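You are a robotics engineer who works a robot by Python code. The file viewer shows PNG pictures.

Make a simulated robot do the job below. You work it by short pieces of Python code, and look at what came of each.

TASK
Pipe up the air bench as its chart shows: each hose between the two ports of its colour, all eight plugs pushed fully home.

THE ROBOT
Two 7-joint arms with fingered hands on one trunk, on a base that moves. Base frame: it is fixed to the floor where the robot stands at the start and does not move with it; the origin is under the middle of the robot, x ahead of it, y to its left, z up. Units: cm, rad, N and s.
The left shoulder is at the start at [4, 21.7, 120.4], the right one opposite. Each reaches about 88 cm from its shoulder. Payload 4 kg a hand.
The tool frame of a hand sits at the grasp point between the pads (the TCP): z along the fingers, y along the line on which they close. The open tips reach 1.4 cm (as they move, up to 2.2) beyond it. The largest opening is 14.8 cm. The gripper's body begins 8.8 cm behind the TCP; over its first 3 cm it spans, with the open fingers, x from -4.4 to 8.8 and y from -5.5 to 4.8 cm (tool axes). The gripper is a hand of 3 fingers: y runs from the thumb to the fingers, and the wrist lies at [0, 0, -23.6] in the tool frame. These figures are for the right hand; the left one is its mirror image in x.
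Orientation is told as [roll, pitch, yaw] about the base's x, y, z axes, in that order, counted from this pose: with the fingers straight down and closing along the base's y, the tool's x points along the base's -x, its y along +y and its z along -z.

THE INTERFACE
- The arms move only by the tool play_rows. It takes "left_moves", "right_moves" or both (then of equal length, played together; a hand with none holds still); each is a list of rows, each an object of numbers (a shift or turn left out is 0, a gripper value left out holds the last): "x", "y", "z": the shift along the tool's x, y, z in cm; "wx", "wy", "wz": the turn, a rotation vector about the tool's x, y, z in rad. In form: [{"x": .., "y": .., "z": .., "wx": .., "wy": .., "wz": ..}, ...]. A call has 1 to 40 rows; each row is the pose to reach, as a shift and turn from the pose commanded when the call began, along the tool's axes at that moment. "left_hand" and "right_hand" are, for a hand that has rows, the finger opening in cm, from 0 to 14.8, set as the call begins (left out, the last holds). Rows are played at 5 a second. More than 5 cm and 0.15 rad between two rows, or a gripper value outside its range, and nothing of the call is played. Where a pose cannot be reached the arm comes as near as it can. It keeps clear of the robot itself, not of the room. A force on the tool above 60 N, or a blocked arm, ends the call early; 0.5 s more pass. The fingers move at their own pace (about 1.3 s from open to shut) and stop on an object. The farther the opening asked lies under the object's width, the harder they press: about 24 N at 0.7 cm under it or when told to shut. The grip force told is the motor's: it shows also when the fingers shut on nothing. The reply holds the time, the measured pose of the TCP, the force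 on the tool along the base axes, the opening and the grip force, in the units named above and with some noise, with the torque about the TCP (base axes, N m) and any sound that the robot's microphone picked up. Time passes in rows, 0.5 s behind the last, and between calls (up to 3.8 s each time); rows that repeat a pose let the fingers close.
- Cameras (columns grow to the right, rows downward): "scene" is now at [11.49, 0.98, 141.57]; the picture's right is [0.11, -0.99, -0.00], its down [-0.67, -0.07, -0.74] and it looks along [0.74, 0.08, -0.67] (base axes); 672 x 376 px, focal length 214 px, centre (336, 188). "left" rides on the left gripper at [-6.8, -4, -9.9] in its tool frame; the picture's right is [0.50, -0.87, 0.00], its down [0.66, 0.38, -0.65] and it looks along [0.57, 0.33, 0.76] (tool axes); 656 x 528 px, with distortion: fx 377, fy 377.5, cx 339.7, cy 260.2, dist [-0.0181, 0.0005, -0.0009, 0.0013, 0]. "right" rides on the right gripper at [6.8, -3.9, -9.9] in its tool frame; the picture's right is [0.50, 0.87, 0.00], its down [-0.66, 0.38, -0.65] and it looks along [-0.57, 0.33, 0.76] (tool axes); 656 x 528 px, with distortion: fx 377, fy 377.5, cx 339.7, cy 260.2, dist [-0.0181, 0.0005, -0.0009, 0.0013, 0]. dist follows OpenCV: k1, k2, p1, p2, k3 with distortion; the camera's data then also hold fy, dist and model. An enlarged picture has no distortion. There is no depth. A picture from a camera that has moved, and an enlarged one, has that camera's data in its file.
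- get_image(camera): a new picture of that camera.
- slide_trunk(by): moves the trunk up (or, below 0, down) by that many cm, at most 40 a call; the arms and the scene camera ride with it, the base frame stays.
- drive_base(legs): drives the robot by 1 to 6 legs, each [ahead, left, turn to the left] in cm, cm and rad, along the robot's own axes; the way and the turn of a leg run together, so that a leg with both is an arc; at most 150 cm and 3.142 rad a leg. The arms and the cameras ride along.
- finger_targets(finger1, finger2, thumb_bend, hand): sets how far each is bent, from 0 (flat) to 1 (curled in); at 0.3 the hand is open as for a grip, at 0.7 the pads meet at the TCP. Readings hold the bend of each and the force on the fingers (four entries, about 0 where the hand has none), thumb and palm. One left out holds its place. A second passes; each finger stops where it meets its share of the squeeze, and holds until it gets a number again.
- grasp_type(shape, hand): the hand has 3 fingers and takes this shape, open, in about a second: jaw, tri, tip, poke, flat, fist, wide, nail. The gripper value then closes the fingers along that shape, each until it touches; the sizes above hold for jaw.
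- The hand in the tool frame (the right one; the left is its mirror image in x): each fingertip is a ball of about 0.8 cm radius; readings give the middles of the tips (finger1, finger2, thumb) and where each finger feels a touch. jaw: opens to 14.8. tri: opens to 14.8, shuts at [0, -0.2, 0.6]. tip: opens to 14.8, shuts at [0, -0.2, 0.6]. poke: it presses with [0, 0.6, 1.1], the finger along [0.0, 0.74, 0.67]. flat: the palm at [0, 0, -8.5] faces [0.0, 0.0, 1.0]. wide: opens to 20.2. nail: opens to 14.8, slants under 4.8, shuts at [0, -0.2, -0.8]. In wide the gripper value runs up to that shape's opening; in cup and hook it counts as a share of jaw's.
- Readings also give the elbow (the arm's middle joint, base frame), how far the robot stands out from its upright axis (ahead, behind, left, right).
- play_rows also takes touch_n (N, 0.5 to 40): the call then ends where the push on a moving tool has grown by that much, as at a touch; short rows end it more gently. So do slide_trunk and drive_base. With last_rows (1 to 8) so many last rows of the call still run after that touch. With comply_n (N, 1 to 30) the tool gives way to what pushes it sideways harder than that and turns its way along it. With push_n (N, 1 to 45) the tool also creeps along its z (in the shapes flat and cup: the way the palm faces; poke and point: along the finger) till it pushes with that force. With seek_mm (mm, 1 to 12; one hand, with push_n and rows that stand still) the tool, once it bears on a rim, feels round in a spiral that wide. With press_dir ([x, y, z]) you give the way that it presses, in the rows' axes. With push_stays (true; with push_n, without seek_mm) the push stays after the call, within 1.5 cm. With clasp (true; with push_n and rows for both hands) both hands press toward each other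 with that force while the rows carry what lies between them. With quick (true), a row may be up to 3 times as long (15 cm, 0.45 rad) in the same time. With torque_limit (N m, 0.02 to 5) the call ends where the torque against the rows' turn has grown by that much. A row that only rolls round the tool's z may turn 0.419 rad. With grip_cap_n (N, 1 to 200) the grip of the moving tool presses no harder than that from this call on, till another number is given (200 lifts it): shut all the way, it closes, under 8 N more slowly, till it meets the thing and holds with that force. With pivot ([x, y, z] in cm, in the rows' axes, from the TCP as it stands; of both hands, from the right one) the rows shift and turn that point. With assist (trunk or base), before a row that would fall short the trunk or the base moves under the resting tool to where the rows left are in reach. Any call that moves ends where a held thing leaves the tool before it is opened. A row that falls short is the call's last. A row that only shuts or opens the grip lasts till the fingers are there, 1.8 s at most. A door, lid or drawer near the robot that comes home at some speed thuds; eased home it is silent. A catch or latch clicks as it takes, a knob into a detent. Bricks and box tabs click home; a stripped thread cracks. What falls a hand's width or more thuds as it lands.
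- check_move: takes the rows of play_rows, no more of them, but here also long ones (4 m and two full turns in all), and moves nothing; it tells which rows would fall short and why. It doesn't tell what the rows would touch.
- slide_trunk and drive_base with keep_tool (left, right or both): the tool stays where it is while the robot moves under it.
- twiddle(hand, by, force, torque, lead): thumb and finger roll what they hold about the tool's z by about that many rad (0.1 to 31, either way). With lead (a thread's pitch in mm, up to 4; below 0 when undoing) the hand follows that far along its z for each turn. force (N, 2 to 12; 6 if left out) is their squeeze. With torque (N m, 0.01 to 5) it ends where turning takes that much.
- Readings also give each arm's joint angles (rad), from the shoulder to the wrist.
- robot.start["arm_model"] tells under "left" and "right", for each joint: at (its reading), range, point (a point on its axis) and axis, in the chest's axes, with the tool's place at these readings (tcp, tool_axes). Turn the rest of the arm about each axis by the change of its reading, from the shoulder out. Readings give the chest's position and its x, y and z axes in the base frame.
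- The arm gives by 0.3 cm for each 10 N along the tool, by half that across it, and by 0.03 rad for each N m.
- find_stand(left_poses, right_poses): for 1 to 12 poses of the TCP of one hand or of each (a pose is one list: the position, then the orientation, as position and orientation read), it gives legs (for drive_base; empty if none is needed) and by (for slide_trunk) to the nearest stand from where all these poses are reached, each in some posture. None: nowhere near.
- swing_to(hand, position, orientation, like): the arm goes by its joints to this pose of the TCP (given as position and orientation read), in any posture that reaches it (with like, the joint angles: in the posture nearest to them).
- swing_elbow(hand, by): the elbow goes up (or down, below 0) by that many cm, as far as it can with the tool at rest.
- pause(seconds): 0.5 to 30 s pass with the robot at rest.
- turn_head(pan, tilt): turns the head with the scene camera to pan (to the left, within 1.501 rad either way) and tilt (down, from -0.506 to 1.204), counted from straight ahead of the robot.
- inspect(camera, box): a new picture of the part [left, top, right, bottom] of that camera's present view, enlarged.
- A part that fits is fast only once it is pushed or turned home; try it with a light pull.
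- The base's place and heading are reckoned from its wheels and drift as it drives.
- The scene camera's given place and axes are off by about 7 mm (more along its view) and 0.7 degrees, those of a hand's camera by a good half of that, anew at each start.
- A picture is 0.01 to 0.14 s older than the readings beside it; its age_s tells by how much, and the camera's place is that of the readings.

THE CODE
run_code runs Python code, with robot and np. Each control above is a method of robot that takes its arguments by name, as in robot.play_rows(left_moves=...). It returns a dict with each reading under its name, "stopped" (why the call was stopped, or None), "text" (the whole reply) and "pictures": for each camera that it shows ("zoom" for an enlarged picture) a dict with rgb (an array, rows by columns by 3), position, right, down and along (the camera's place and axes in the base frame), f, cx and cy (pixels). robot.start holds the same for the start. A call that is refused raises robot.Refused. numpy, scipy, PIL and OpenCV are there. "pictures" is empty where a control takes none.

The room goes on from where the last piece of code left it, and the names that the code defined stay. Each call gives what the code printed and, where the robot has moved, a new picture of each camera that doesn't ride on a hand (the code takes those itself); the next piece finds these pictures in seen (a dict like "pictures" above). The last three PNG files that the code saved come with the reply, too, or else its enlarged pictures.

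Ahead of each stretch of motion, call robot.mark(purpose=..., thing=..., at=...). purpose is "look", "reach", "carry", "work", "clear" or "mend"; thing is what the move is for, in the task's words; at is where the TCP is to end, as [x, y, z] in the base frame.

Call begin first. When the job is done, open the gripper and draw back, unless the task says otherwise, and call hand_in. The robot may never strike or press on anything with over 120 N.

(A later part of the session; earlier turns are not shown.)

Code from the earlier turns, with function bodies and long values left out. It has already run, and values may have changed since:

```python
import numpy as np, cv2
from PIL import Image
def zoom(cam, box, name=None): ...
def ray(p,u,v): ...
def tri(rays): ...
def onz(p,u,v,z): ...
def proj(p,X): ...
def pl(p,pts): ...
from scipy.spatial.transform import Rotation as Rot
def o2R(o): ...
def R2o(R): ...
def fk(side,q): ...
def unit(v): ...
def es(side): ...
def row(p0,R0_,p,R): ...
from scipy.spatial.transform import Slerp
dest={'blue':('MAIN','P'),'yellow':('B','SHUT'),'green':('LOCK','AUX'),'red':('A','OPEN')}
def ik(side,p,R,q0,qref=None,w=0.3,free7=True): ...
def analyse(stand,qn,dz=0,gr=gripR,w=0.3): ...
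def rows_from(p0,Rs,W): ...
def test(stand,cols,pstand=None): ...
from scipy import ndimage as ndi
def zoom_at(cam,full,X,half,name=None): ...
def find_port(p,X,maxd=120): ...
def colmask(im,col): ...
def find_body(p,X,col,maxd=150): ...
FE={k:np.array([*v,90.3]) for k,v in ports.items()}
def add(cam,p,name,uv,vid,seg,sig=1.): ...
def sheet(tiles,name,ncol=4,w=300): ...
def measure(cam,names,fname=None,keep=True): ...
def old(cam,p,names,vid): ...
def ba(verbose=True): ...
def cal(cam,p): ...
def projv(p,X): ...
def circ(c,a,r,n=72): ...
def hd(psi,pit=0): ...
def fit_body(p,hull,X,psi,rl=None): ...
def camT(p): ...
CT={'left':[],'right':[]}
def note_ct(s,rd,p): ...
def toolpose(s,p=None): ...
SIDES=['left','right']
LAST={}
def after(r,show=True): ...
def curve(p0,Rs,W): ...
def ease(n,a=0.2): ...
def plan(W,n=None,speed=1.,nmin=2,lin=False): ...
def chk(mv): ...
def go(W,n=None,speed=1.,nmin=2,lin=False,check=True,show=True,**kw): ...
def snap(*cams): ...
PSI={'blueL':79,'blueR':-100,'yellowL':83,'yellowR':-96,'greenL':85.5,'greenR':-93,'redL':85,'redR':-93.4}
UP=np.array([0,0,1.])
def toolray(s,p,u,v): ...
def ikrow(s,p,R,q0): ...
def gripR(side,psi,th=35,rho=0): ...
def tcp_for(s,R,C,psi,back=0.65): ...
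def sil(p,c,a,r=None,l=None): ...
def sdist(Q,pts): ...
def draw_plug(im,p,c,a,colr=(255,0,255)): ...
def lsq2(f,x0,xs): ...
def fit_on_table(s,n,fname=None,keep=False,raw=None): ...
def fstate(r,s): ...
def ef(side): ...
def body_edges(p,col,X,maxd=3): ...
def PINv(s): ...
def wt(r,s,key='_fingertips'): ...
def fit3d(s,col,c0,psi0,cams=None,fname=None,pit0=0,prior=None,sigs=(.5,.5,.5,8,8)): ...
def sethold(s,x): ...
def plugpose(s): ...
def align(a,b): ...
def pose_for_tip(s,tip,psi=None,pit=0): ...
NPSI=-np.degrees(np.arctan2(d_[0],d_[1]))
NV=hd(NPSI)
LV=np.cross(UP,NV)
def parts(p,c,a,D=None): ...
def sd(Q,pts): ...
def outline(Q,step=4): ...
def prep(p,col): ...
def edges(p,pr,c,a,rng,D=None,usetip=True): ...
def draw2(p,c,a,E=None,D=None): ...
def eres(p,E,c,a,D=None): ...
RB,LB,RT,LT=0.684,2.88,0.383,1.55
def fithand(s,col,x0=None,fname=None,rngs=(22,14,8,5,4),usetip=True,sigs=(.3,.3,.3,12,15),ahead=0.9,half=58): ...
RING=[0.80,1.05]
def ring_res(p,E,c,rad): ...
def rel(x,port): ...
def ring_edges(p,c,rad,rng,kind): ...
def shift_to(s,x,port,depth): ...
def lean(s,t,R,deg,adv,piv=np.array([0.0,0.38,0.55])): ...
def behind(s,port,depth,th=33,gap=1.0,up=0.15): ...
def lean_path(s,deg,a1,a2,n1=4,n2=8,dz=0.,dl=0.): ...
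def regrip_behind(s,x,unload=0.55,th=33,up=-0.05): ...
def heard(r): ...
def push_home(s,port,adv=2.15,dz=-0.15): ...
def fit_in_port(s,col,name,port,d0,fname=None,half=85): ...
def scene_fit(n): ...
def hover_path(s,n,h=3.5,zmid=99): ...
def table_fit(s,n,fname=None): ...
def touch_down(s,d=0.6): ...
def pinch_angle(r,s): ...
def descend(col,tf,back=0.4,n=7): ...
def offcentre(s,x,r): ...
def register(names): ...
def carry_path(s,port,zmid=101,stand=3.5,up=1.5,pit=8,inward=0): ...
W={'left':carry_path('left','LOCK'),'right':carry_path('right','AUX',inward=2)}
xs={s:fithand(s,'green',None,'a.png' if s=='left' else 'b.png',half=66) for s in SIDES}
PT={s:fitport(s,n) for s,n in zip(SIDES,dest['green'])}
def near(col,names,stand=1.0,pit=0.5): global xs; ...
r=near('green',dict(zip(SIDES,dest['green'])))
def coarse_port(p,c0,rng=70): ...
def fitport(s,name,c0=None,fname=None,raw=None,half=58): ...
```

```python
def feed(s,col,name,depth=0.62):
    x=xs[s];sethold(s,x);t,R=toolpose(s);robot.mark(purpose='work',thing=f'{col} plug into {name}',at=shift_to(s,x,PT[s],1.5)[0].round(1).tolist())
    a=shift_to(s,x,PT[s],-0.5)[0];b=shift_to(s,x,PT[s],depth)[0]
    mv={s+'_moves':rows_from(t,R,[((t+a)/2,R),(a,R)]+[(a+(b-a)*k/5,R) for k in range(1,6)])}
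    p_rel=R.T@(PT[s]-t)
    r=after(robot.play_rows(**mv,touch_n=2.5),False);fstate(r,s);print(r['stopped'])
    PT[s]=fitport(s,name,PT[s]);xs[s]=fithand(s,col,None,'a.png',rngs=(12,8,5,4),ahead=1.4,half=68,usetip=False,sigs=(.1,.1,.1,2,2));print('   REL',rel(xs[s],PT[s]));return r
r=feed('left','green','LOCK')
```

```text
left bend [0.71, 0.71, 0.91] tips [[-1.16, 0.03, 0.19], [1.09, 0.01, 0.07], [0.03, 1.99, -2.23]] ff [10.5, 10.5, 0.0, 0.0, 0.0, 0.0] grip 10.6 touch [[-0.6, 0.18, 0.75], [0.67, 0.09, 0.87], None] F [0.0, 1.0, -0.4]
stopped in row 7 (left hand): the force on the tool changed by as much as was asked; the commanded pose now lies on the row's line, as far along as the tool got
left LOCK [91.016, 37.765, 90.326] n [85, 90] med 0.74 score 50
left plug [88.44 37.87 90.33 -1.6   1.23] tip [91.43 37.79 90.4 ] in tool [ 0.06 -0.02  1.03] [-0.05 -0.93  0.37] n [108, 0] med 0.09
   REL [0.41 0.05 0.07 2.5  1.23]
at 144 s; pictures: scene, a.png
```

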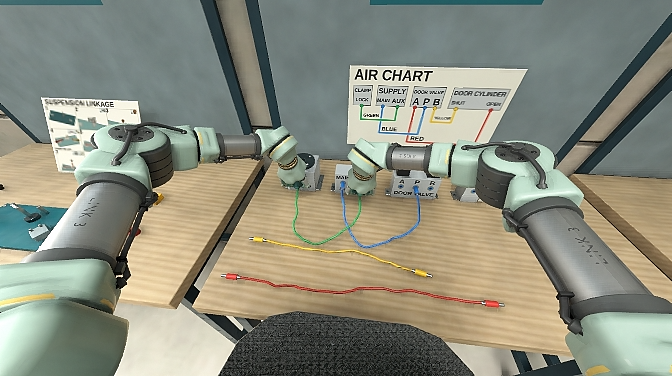

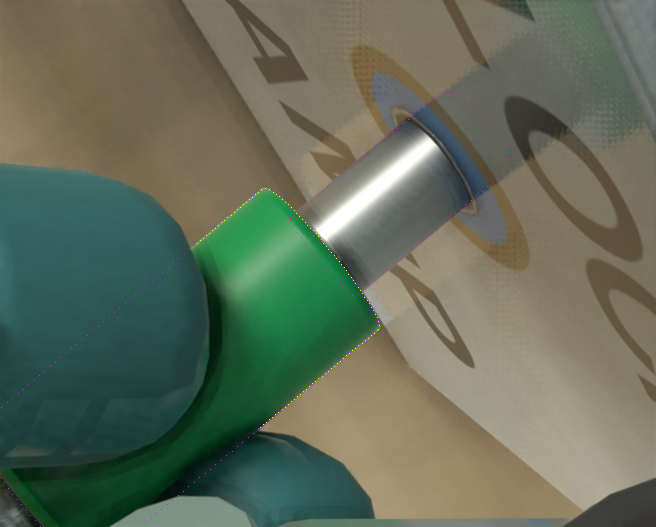

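```python
def push1(s,col,name,deg,adv,dz=0.2,dl=0.,piv=None,limit=22.):
    mv=lean_path(s,deg,0.35,adv,n1=3,n2=8,dz=dz,dl=dl)
    r=after(robot.play_rows(**mv,touch_n=limit),False);fstate(r,s);print(r['stopped'],heard(r))
    PT[s]=fitport(s,name,PT[s]);xs[s]=fithand(s,col,np.r_[PT[s]-NV*(1.44+(0.05 if heard(r) else 0.45)),NPSI,0],'a.png',rngs=(16,10,6,4),ahead=0.6,half=80,usetip=False,sigs=(.4,.06,.06,2,2));print('   REL',rel(xs[s],PT[s]));return r
r=push1('left','green','LOCK',9,2.4,dz=0.2,dl=0.05)
```

```text
left bend [0.7, 0.7, 0.9] tips [[-0.99, 0.61, 0.27], [1.07, 0.36, 0.2], [0.03, 1.99, -2.23]] ff [12.8, 12.3, 0.0, 0.0, 0.1, 0.0] grip 12.8 touch [[-0.6, 0.63, 0.65], [0.63, 0.61, 0.7], None] F [-12.7, 1.9, 1.4]
None []
left LOCK [90.894, 37.985, 90.646] n [27, 48] med 0.28 score 40
left plug [89.15 37.89 90.08 -3.53  7.56] tip [92.11 37.71 90.47] in tool [0.16 1.17 0.9 ] [-0.02 -0.91  0.41] n [60, 0] med 0.61
   REL [ 1.23 -0.19 -0.17  0.57  7.56]
at 147 s; pictures: scene, a.png
```

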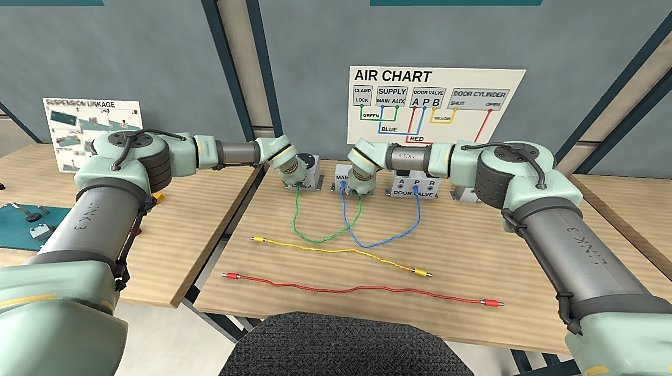

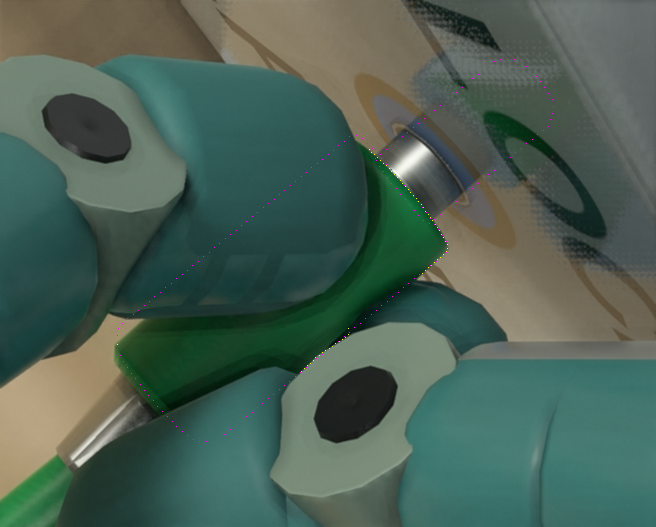

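```python
for s_ in SIDES: A=np.array(CT[s_]);print(s_,len(A),A[:,:3].mean(0),A[:,:3].std(0))
def rdpose(s): return np.array(LAST[s+'_position']),o2R(LAST[s+'_orientation'])
def go_behind(s,col,name,port,depth=1.12,unload=0.8,th=33):
    t,R=toolpose(s)
    if unload: r=go({s:[(t-NV*unload,R)]},n=2,lin=True,show=False);print('unloaded',r[s+'_wrist_force'])
    r=robot.finger_targets(hand=s,finger1=0.64,finger2=0.64);after(r,False)
    R2=gripR(s,NPSI,th);p=port+NV*(depth-LT-LB-0.95)-R2@np.array([0,0.49,0.6])
    t,R=toolpose(s);t2=rdpose(s)[0];print('cam-read',t-t2)
    r=go({s:[(p+(t-t2)*0.5,R2)]},nmin=4,show=False);fstate(r,s);t,R=toolpose(s);print('target',p,'cam',t,'read',rdpose(s)[0])
    PT[s],xs[s]=fit_in_port(s,col,name,port,depth,'a.png');return r
s='left';r=go_behind(s,'green','LOCK',np.array([90.9,37.85,90.34]))
```

```text
left 58 [ 0.02 -0.53 12.63] [0.13 0.09 0.1 ]
right 56 [-0.02 -0.46 12.64] [0.07 0.09 0.09]
unloaded [-0.9, 0.3, -2.3]
cam-read [-0.14 -0.01 -0.03]
left bend [0.64, 0.64, 0.89] tips [[-1.71, 0.84, 0.62], [1.7, 1.01, 0.48], [-0.02, 1.83, -1.8]] ff [0.0, 0.1, 0.0, 0.0, 0.0, 0.1] grip 0.1 touch None F [0.1, 0.0, 0.2]
target [86.73 38.15 91.11] cam [86.75 38.03 91.04] read [86.69 38.06 91.05]
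left LOCK [90.973, 37.802, 90.317] n [87, 93] med 0.3 score 47
depth,yaw,pitch,dl,dz [1.09 0.85 1.4  0.06 0.1 ] 192 0.11
at 151 s; pictures: scene, a.png
```

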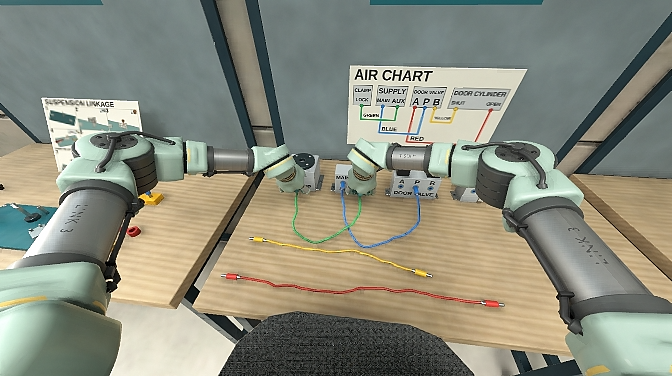

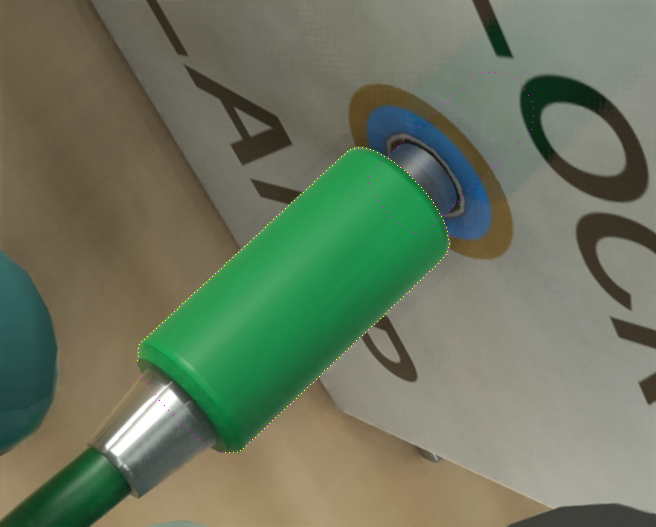

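```python
def push_home(s,col,name,adv=2.25):
    robot.mark(purpose='work',thing=f'{col} plug home into {name}',at=(toolpose(s)[0]+NV*1.2).round(1).tolist())
    t,R=toolpose(s);rear=xs[s][:3]-hd(*xs[s][3:5])*LB/2;aim=PT[s]*0.5+rear*0.5-UP*0.03;P=t+R@np.array([0,0.49,0.6])
    dl=(aim-PT[s]*0-P-NV*((aim-P)@NV))@LV;dz=aim[2]-P[2];gap=(rear-P)@NV;print('corr',round(dl,2),round(dz,2),'gap',round(gap,2))
    r=robot.finger_targets(hand=s,finger1=0.69,finger2=0.69);after(r,False);fstate(r,s)
    t,R=toolpose(s);c=LV*dl+UP*dz;adv=adv+(gap-0.95)
    r=go({s:[(t+NV*0.25+c,R),(t+NV*adv+c,R)]},n=8,lin=True,touch_n=26.0,show=False);fstate(r,s);print(r['stopped'],heard(r),toolpose(s)[0]-t,wt(r,s),wt(r,s,'_touch'))
    full=cal(s,robot.get_image(camera=s)['pictures'][s]);zoom_at(s,full,PT[s]-NV*2.0,100,'a.png');return r
r=push_home('left','green','LOCK')
```

```text
corr 0.08 0.03 gap 0.97
left bend [0.67, 0.68, 0.9] tips [[-0.98, 0.62, 0.68], [1.01, 0.49, 0.51], [0.0, 1.98, -2.43]] ff [0.1, 0.0, 0.0, 0.1, 0.0, 0.0] grip 0.0 touch None F [-0.8, 0.9, -0.6]
left bend [0.66, 0.67, 0.89] tips [[-1.31, 0.87, 0.73], [1.1, 0.71, 0.71], [-0.01, 1.99, -2.11]] ff [3.7, 2.1, 0.1, 0.0, 0.0, 0.0] grip 3.1 touch [[-0.56, 0.68, 0.48], [0.43, 0.44, 0.55], None] F [-2.7, 1.9, -0.7]
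None ['heard: snap'] [ 2.12  0.17 -0.22] [[88.64, 39.53, 89.75], [88.6, 37.12, 89.86], [86.08, 38.41, 91.54]] [[88.61, 38.78, 90.07], [88.78, 37.78, 90.14], None]
at 155 s; pictures: scene, a.png
```

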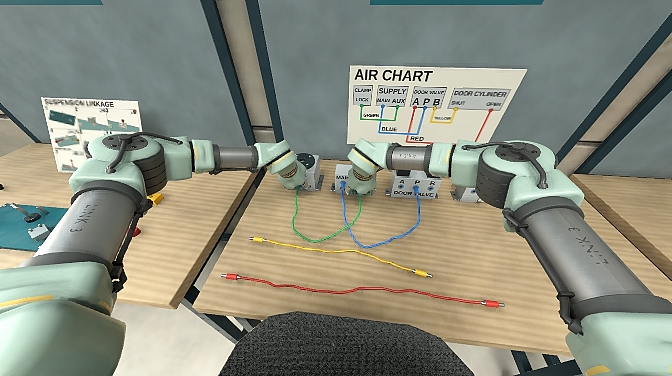

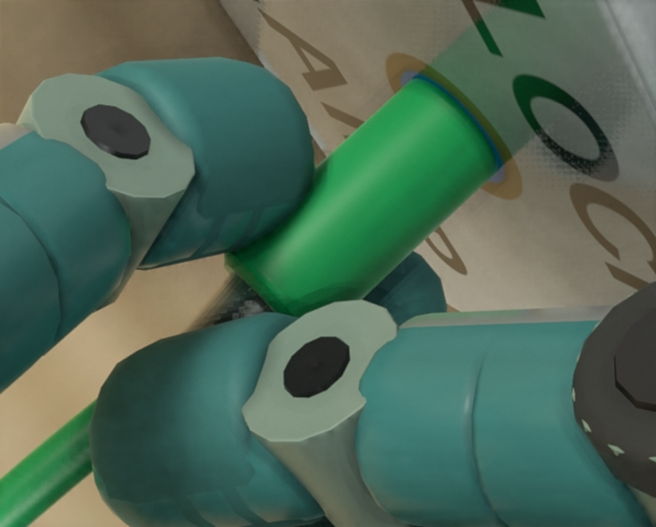

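```python
def pull_release(s,col,name,back):
    t,R=toolpose(s);robot.mark(purpose='work',thing=f'light pull on the {col} plug in {name}',at=(t-NV*back*.6).round(1).tolist())
    r=go({s:[(t-NV*back,R)]},n=3,lin=True,show=False);print('pull',r[s+'_wrist_force'],r['stopped'],heard(r))
    robot.mark(purpose='clear',thing=f'{col} plug in {name}',at=toolpose(s)[0].round(1).tolist())
    r=robot.finger_targets(hand=s,finger1=0.635,finger2=0.635);after(r,False)
    full=cal(s,robot.get_image(camera=s)['pictures'][s]);zoom_at(s,full,PT[s]-NV*1.5,90,'c.png');return r
r=pull_release('left','green','LOCK',0.7)
def remeasure(s,col,name):
    xs[s]=fithand(s,col,None,'b.png',ahead=1.4,half=68);PT[s]=fitport(s,name,PT[s]);print('   REL',rel(xs[s],PT[s]))
def BIAS(s): return LV*(0.045 if s=='left' else -0.035)+UP*0.08
def shift_to(s,x,port,depth):
    t,R=toolpose(s);d=port+BIAS(s)+NV*depth-(x[:3]+hd(*x[3:5])*(LB/2+LT));return t+d,R
remeasure('right','green','AUX')
```

```text
pull [6.6, 1.2, -0.1] None []
right plug [85.24 16.08 90.4  -3.99  1.41] tip [88.22 15.87 90.48] in tool [0.22 0.05 1.04] [ 0.05 -0.91  0.42] n [117, 121] med 0.26
right AUX [89.283, 15.973, 90.288] n [120, 120] med 0.25 score 60
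   REL [-1.05 -0.18  0.19  0.11  1.41]
at 157 s; pictures: scene, c.png, b.png
```

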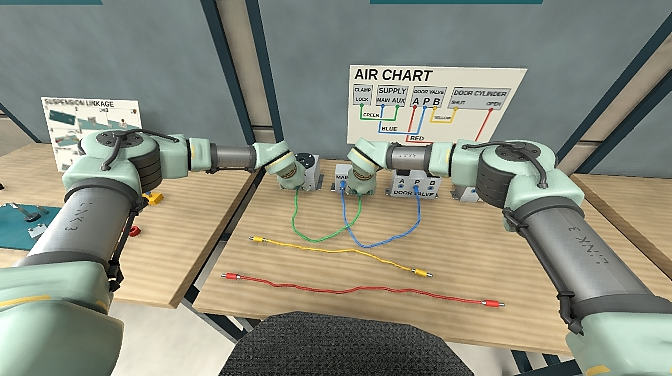

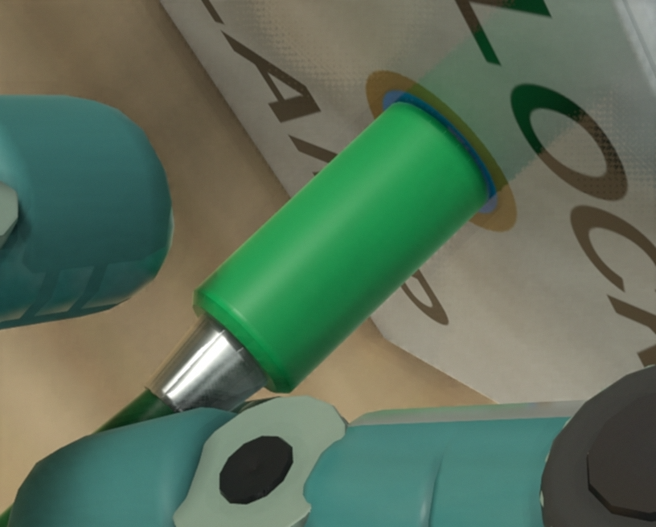

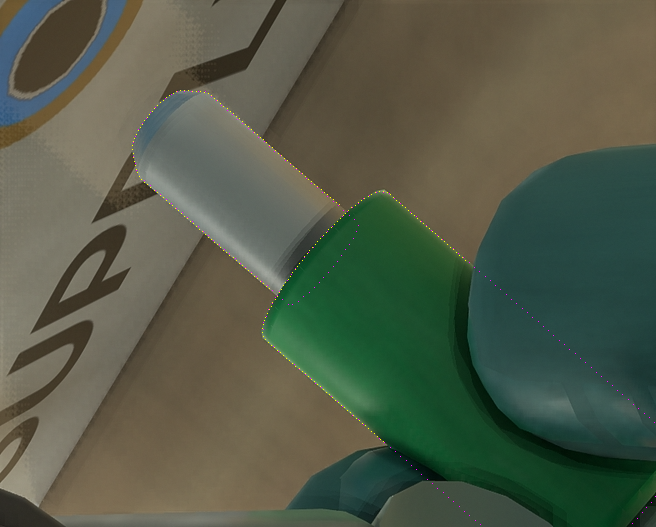

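```python
r=feed('right','green','AUX')
```

```text
right bend [0.69, 0.7, 0.92] tips [[1.25, 0.29, 0.4], [-1.05, 0.14, 0.38], [-0.09, 1.91, -2.1]] ff [8.4, 7.8, 0.0, 0.1, 0.0, 0.0] grip 8.0 touch [[0.67, 0.32, 0.6], [-0.55, 0.22, 0.51], None] F [-2.0, -0.3, 0.3]
stopped in row 7 (right hand): the force on the tool changed by as much as was asked; the commanded pose now lies on the row's line, as far along as the tool got
right AUX [89.398, 15.9, 90.154] n [97, 88] med 0.25 score 50
right plug [86.8  16.04 90.13 -4.8   3.38] tip [89.78 15.79 90.31] in tool [0.24 0.11 1.03] [ 0.06 -0.92  0.39] n [117, 0] med 0.1
   REL [ 0.38 -0.08  0.16 -0.7   3.38]
at 159 s; pictures: scene, a.png
```

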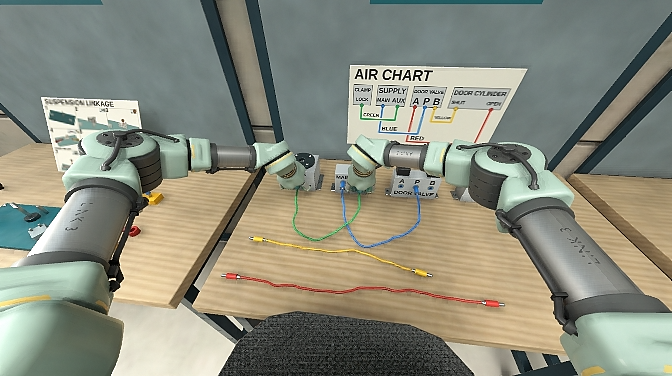

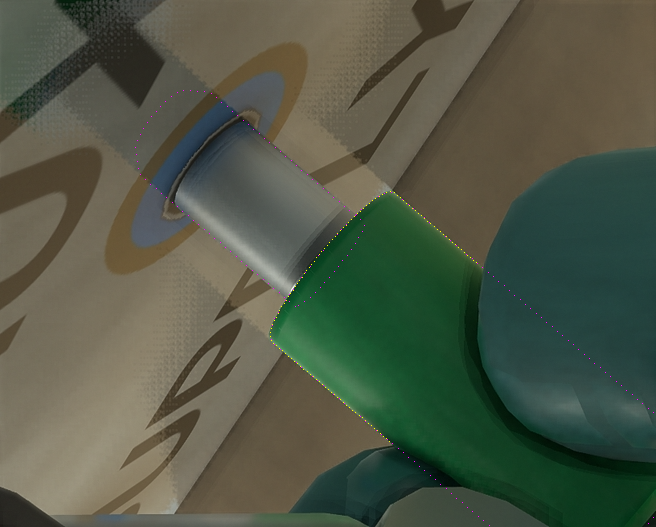

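```python
s='right';pa=np.array([89.3,15.96,90.24])
r=push1(s,'green','AUX',5,1.8,dz=0.28,dl=0.0,limit=16.)
d=rel(xs[s],PT[s])[0]
if 0.85<d<1.4 and min(r[s+'_finger forces'][:2])>3:
    r=go_behind(s,'green','AUX',pa,depth=min(d,1.1),unload=float(np.clip(-r[s+'_wrist_force'][0]*0.07,0.3,0.9)))
```

```text
right bend [0.68, 0.7, 0.9] tips [[1.05, 0.63, 0.43], [-0.97, 0.4, 0.33], [-0.09, 1.91, -2.1]] ff [9.7, 9.6, 0.0, 0.1, 0.0, 0.2] grip 10.0 touch [[0.55, 0.81, 0.58], [-0.54, 0.6, 0.82], None] F [-11.0, 0.1, 2.0]
None []
right AUX [89.472, 15.838, 90.16] n [34, 65] med 0.18 score 40
right plug [87.56 16.01 90.13 -6.01  3.09] tip [90.53 15.7  90.29] in tool [0.16 0.99 0.98] [ 0.09 -0.88  0.47] n [78, 0] med 0.12
   REL [ 1.07 -0.06  0.13 -1.91  3.09]
unloaded [0.8, 0.1, -0.4]
cam-read [-0.1  -0.01  0.09]
right bend [0.64, 0.64, 0.9] tips [[1.67, 0.95, 0.61], [-1.71, 0.84, 0.58], [-0.02, 1.85, -1.78]] ff [0.0, 0.0, 0.1, 0.0, 0.1, 0.0] grip 0.0 touch None F [0.0, 0.0, 0.0]
target [85.08 16.26 91.01] cam [85.12 16.16 91.08] read [85.09 16.23 91.08]
right AUX [89.409, 15.873, 90.281] n [81, 79] med 0.25 score 47
depth,yaw,pitch,dl,dz [ 1.03 -1.68  1.91 -0.06  0.12] 198 0.13
at 166 s; pictures: scene, a.png
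```

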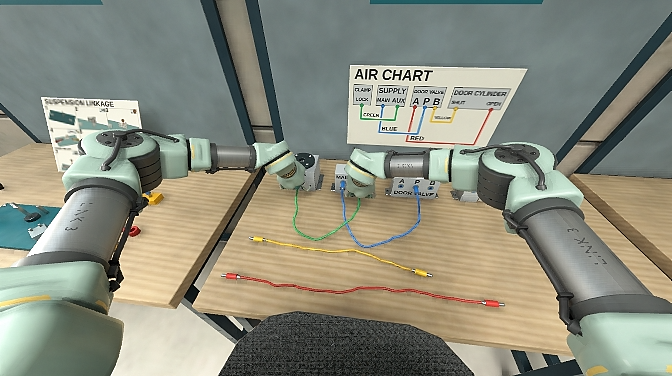

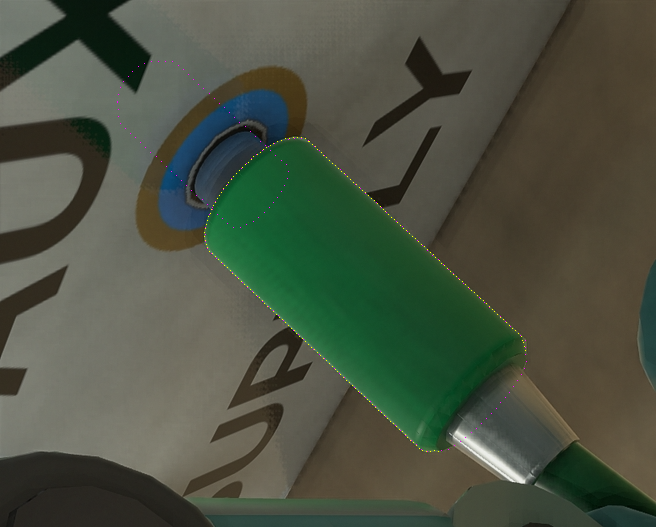

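```python
def push_home(s,col,name,adv=2.2,num=0.70,up=0.08):
    robot.mark(purpose='work',thing=f'{col} plug home into {name}',at=(toolpose(s)[0]+NV*1.2).round(1).tolist())
    t,R=toolpose(s);rear=xs[s][:3]-hd(*xs[s][3:5])*LB/2;aim=PT[s]*0.5+(rear-BIAS(s))*0.5+UP*up;P=t+R@np.array([0,0.45,0.58])
    dl=(aim-P)@LV;dz=aim[2]-P[2];gap=(rear-P)@NV;dep=rel(xs[s],PT[s])[0];print('corr',round(dl,2),round(dz,2),'gap',round(gap,2))
    r=robot.finger_targets(hand=s,finger1=num,finger2=num);after(r,False);fstate(r,s)
    t,R=toolpose(s);c=LV*dl+UP*dz;adv=adv+(gap-0.95)+(1.1-dep)
    r=go({s:[(t+NV*0.25+c,R),(t+NV*adv+c,R)]},n=8,lin=True,touch_n=26.0,show=False);fstate(r,s);print(r['stopped'],heard(r),toolpose(s)[0]-t,wt(r,s),wt(r,s,'_touch'))
    full=cal(s,robot.get_image(camera=s)['pictures'][s]);zoom_at(s,full,PT[s]-NV*2.0,100,'a.png');return r
r=push_home('right','green','AUX')
```

```text
corr 0.06 -0.02 gap 0.97
right bend [0.68, 0.67, 0.9] tips [[0.94, 0.48, 0.7], [-1.0, 0.65, 0.79], [0.04, 2.01, -2.16]] ff [0.0, 0.0, 0.1, 0.0, 0.0, 0.0] grip 0.0 touch None F [-1.8, 1.1, -1.0]
right bend [0.66, 0.67, 0.89] tips [[0.89, 1.1, 0.7], [-0.83, 0.98, 0.79], [0.04, 2.01, -2.16]] ff [9.6, 10.5, 0.1, 0.0, 0.1, 0.0] grip 10.0 touch [[0.62, 0.73, 0.78], [-0.5, 0.69, 0.86], None] F [-18.6, 0.6, 1.5]
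None ['heard: snap'] [1.63 0.1  0.01] [[86.08, 15.45, 89.92], [86.36, 17.15, 89.9], [83.86, 16.48, 91.86]] [[86.46, 15.69, 90.05], [86.62, 16.8, 90.0], None]
at 170 s; pictures: scene, a.png
```

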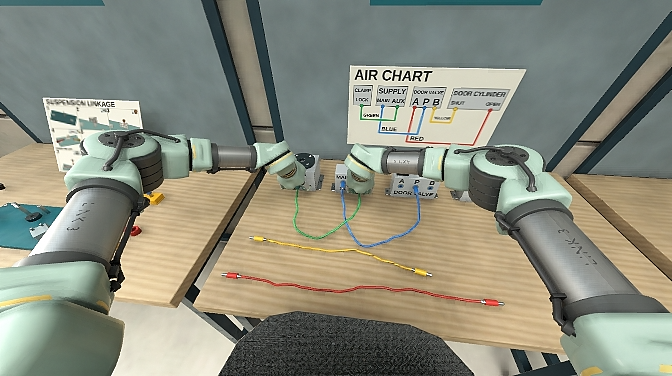

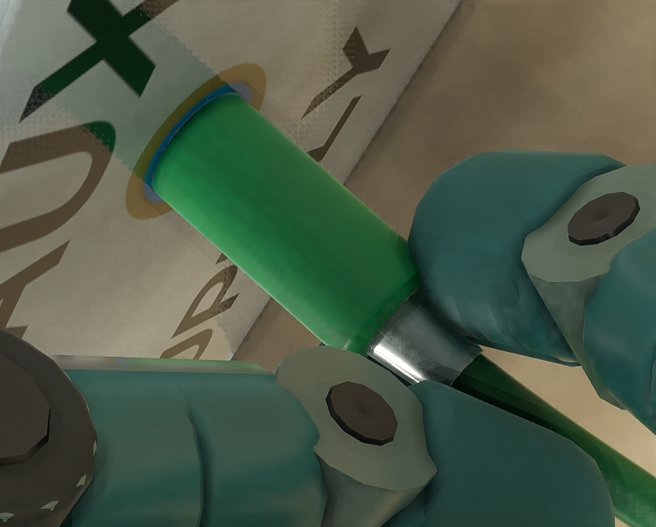

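```python
r=pull_release('right','green','AUX',1.8)
full=cal('scene',robot.get_image(camera='scene')['pictures']['scene'])
FE['yellowR'][:2]=onz(full,421,273,85.72)[:2];PSI['yellowR']=-105
sheet([scene_fit(n) for n in ('yellowL','yellowR','redL','redR')],'a.png',2,560)
zoom('scene',[240,150,440,300],'b.png');None
```

```text
pull [0.0, -0.7, -5.2] None []
yellowL scene [67.75 47.69 83.71] was [67.83 47.51] 83.1263660852358
yellowR scene [  58.47    0.7  -106.62] was [58.32  0.62] -105
redL scene [55.98 51.4  85.7 ] was [56.08 51.22] 85.33709380420964
redR scene [ 51.12 -14.51 -93.86] was [ 51.19 -14.51] -94.04301069489621
at 172 s; pictures: scene, c.png, a.png, b.png
```

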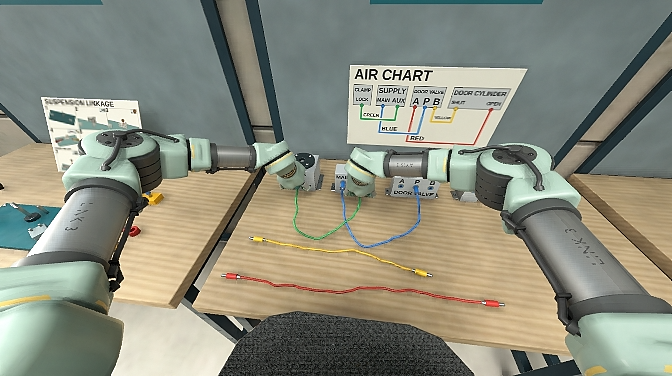

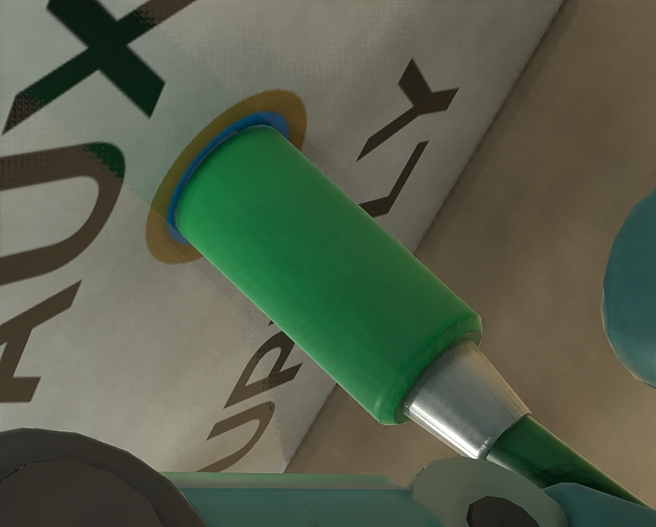

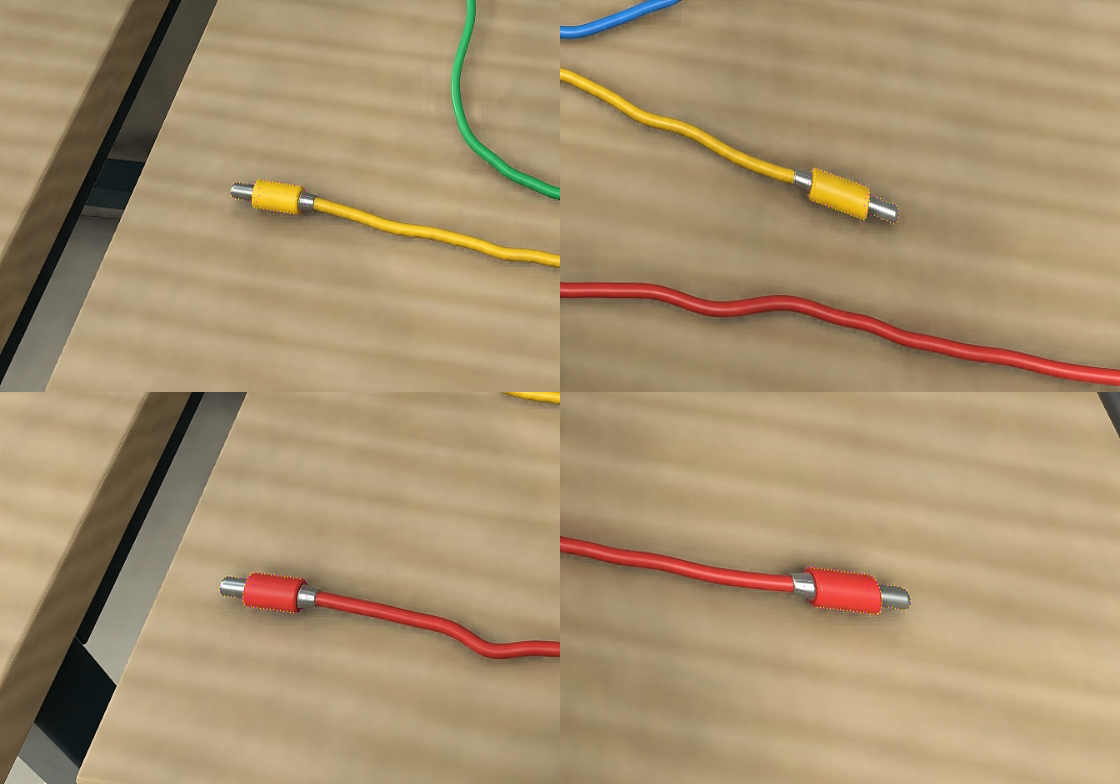

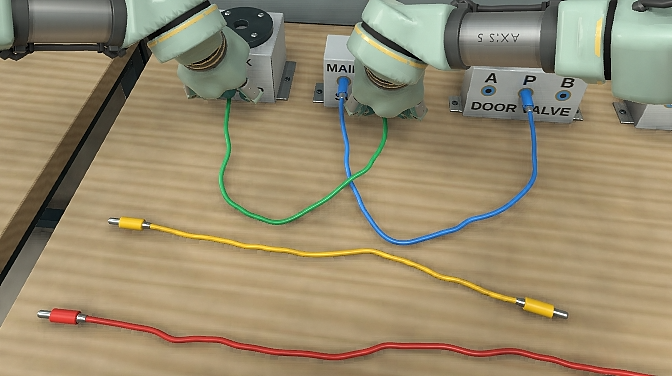

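```python
W={s:hover_path(s,'yellow'+s[0].upper(),h=2.6,zmid=97) for s in SIDES}
robot.mark(purpose='reach',thing='yellow hose plugs',at=W['left'][-1][0].round(1).tolist())
r=go(W,speed=0.85)
tf={s:table_fit(s,'yellow'+s[0].upper(),'a.png' if s=='left' else 'b.png') for s in SIDES}
for s in SIDES: fstate(r,s)
```

```text
t 177.2 stopped None []
  left [67.66, 47.41, 89.17] [-0.61, 0.0, 3.035] F [0.5, 0.5, 0.6] q [1.644, 0.557, -2.066, 1.878, -2.539, 2.114, 2.171] ff [0.0, 0.1, 0.0, 0.0, 0.0, 0.0]
  right [58.67, 0.64, 89.2] [-0.604, 0.002, -0.29] F [0.0, 0.0, 0.6] q [1.543, 0.349, -1.916, 1.852, -2.456, 2.316, 2.459] ff [0.1, 0.0, 0.1, 0.1, 0.0, 0.0]
yellowL hand [67.74 47.92 83.39] was [67.75 47.69 83.71] [135, 79] 0.16
yellowR hand [  58.27    0.88 -106.71] was [  58.47    0.7  -106.62] [131, 91] 0.27
left bend [0.63, 0.63, 0.88] tips [[-1.93, 0.98, 0.62], [1.82, 1.02, 0.57], [0.04, 1.87, -1.71]] ff [0.0, 0.1, 0.0, 0.0, 0.0, 0.0] grip 0.1 touch None F [0.5, 0.5, 0.6]
right bend [0.63, 0.63, 0.91] tips [[1.96, 1.09, 0.63], [-1.91, 0.97, 0.6], [-0.06, 2.02, -1.82]] ff [0.1, 0.0, 0.1, 0.1, 0.0, 0.0] grip 0.1 touch None F [0.0, 0.0, 0.6]
at 177 s; pictures: scene, a.png, b.png
```

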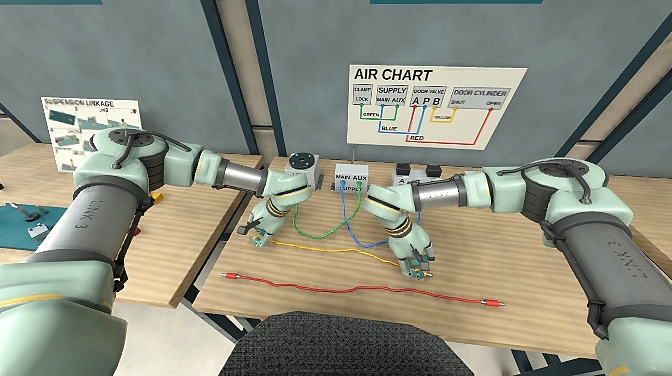

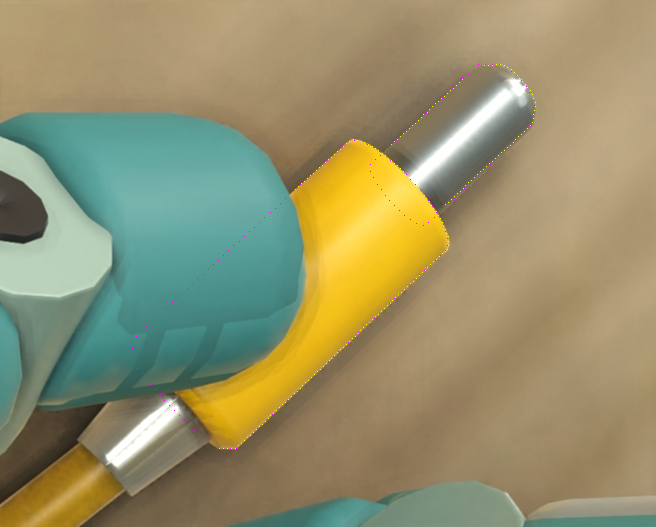

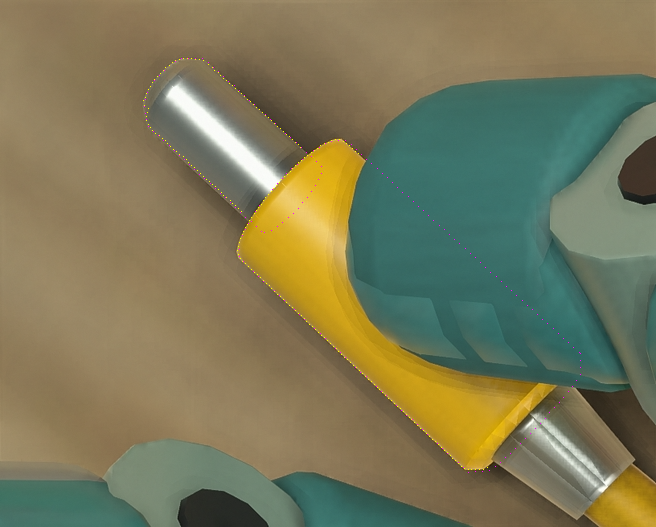

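```python
def descend(col,tf,back=0.45):
    W={};TG={}
    for s in tf:
        n_=col+s[0].upper();FE[n_][:2]=tf[s][:2];PSI[n_]=tf[s][2];Rg=gripR(s,PSI[n_]);p=tcp_for(s,Rg,FE[n_],PSI[n_],back=back);TG[s]=p
        t,R=toolpose(s);zt=87.05+(t[2]-rdpose(s)[0][2])*0.7
        zs=[zt+1.2,zt+0.55,zt+0.25,zt+0.1,zt-0.05,zt-0.2,zt-0.35]
        W[s+'_moves']=rows_from(t,R,[(np.r_[p[:2],z],Rg) for z in zs])
    r=after(robot.play_rows(**W,touch_n=1.5),False);print(r['stopped'])
    for s in tf:
        fstate(r,s);print('  tgt',TG[s],toolpose(s)[0],r[s+'_position'])
        tf[s]=table_fit(s,col+s[0].upper(),'a.png' if s=='left' else 'b.png');d,L=offcentre(s,tf[s],r);print('  off centre',round(d,2),'ahead',round((np.r_[tf[s][:2],0]-toolpose(s)[0])@hd(tf[s][2]),2))
    return r
r=descend('yellow',tf)
```

```text
stopped in row 7 (right hand): the force on the tool changed by as much as was asked; the commanded pose now lies on the row's line, as far along as the tool got
left bend [0.63, 0.63, 0.89] tips [[-1.93, 0.98, 0.62], [1.82, 1.02, 0.57], [0.04, 1.87, -1.71]] ff [0.1, 0.7, 0.0, 0.0, 0.0, 0.0] grip 0.6 touch [None, [1.4, 1.35, 1.42], None] F [-0.4, -0.8, 1.6]
  tgt [67.71 47.7  86.64] [67.7  47.71 87.03] [67.73, 47.85, 87.17]
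yellowL hand [67.69 47.85 83.37] was [67.74 47.92 83.39] [190, 87] 0.35
  off centre 0.02 ahead 0.14
right bend [0.63, 0.63, 0.91] tips [[1.79, 1.08, 0.66], [-1.91, 0.97, 0.6], [-0.06, 2.02, -1.82]] ff [1.4, 0.2, 0.0, 0.0, 0.0, 0.1] grip 0.8 touch [[1.42, 1.46, 1.45], None, None] F [0.1, 0.2, 1.5]
  tgt [58.34  1.09 86.64] [58.25  1.11 86.99] [58.27, 1.11, 87.0]
yellowR hand [ 57.71   0.97 -84.03] was [  58.27    0.88 -106.71] [63, 27] 1.38
  off centre -0.55 ahead 0.09
at 179 s; pictures: scene, a.png, b.png
```

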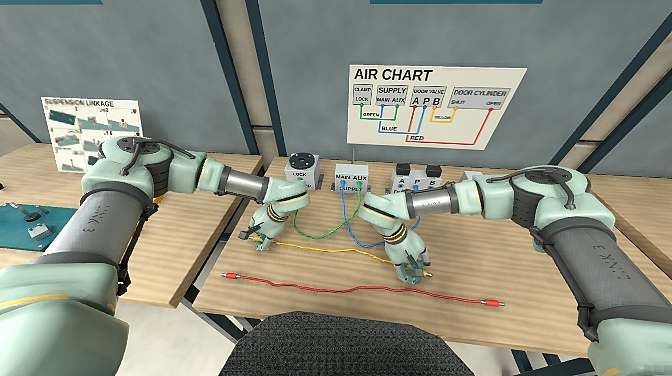

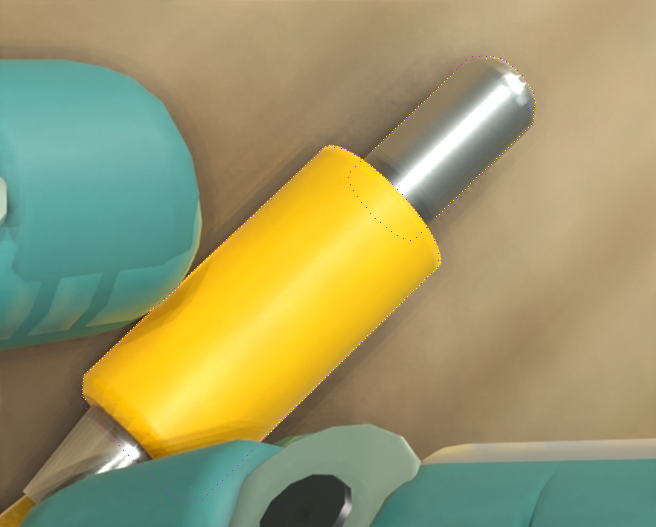

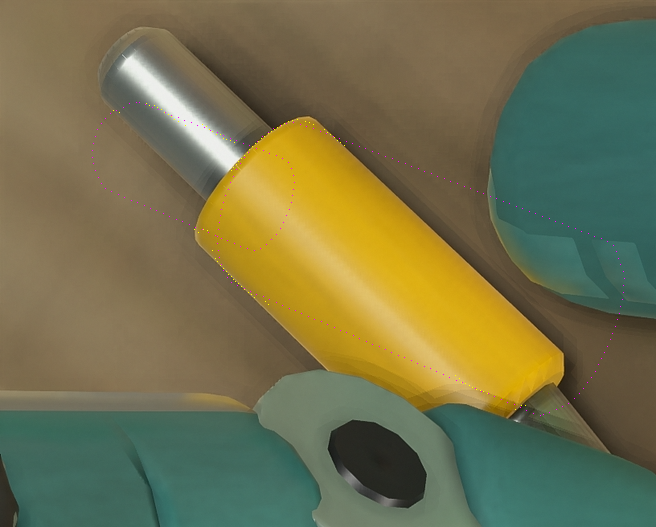

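```python
_colmask=colmask
def colmask(im,col):
    if col!='yellow': return _colmask(im,col)
    hsv=cv2.cvtColor(cv2.GaussianBlur(im,(0,0),0.8),cv2.COLOR_RGB2HSV).astype(float);h=hsv[...,0]*2;s_=hsv[...,1]/255;v=hsv[...,2]/255
    m=((h>38)&(h<62)&(s_>0.55)&(v>0.3)).astype(np.uint8);return cv2.morphologyEx(m,cv2.MORPH_CLOSE,cv2.getStructuringElement(cv2.MORPH_ELLIPSE,(61,61)))>0
tf['right']=table_fit('right','yellowR','b.png')
W={}
for s in SIDES:
    d,L=offcentre(s,tf[s],r);print(s,d);t,R=toolpose(s);W[s]=[(t+L*(d if abs(d)<0.3 else 0)+UP*(0.04+0.03*max(r[s+'_finger forces'][:2])),R)]
r=go(W,n=1,lin=True,show=False)
for s in SIDES: fstate(r,s)
```

```text
yellowR hand [  58.15    0.77 -107.07] was [  58.27    0.88 -106.71] [186, 98] 0.45
left 0.02323540979067225
right 0.007161689736891176
left bend [0.63, 0.63, 0.9] tips [[-1.93, 0.98, 0.62], [1.79, 1.02, 0.54], [0.04, 1.87, -1.71]] ff [0.0, 0.0, 0.0, 0.1, 0.1, 0.1] grip 0.0 touch None F [0.3, 0.0, -0.1]
right bend [0.63, 0.63, 0.9] tips [[1.79, 1.08, 0.66], [-1.78, 1.11, 0.5], [-0.06, 2.02, -1.82]] ff [0.0, 0.0, 0.0, 0.0, 0.0, 0.0] grip 0.0 touch None F [-1.0, 0.4, 0.3]
at 181 s; pictures: scene, b.png
```

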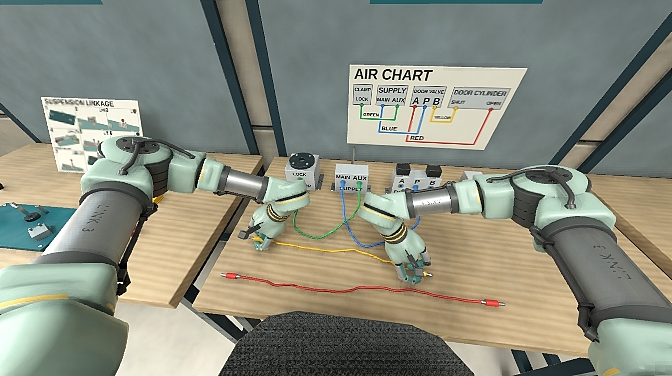

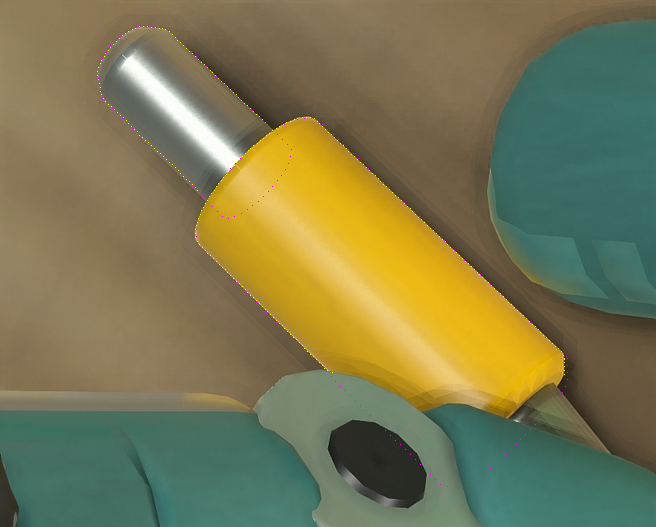

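```python
def pinch(col,sides=SIDES):
    for s in sides:
        r=robot.finger_targets(hand=s,finger1=0.85,finger2=0.85);after(r,False);fstate(r,s);print(pinch_angle(r,s))
        f=min(r[s+'_finger forces'][:2])
        if 1.0<f<5.5:
            r=robot.finger_targets(hand=s,finger1=0.85,finger2=0.85);after(r,False);fstate(r,s);print(pinch_angle(r,s))
    for s in sides:
        if min(r[s+'_finger forces'][:2])>3:
            n=col+s[0].upper();t,R=toolpose(s)
            xs[s]=fithand(s,col,np.r_[t+R@np.array([0.12,0.1,1.05]),PSI[n],4],'a.png' if s=='left' else 'b.png',half=66);sethold(s,xs[s])
        else: print(s,'NOT HELD')
    return r
r=pinch('yellow')
```

```text
left bend [0.7, 0.7, 0.91] tips [[-1.0, 0.28, 0.18], [0.97, 0.11, 0.3], [0.03, 1.94, -2.22]] ff [9.9, 9.6, 0.1, 0.1, 0.1, 0.0] grip 9.6 touch [[-0.62, 0.33, 0.75], [0.57, 0.26, 0.86], None] F [0.4, -0.9, 0.2]
('spacing', np.float64(1.98), np.float64(1.19), 'z', np.float64(86.84), np.float64(86.32))
right bend [0.71, 0.7, 0.91] tips [[1.06, 0.27, 0.18], [-1.12, 0.22, 0.21], [0.06, 1.93, -2.08]] ff [9.4, 9.4, 0.0, 0.1, 0.0, 0.1] grip 8.8 touch [[0.58, 0.37, 0.75], [-0.57, 0.47, 0.8], None] F [0.5, 0.6, -0.6]
('spacing', np.float64(2.18), np.float64(1.15), 'z', np.float64(86.8), np.float64(86.22))
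left plug [67.8  48.25 86.   85.36  5.44] tip [68.04 51.22 86.28] in tool [0.09 0.26 1.22] [-0.04 -0.87  0.49] n [123, 97] med 0.31
right plug [  58.03    0.72   86.07 -106.34    4.6 ] tip [57.19 -2.14 86.31] in tool [0.19 0.17 1.14] [-0.   -0.86  0.51] n [123, 115] med 0.18
at 184 s; pictures: scene, a.png, b.png
```

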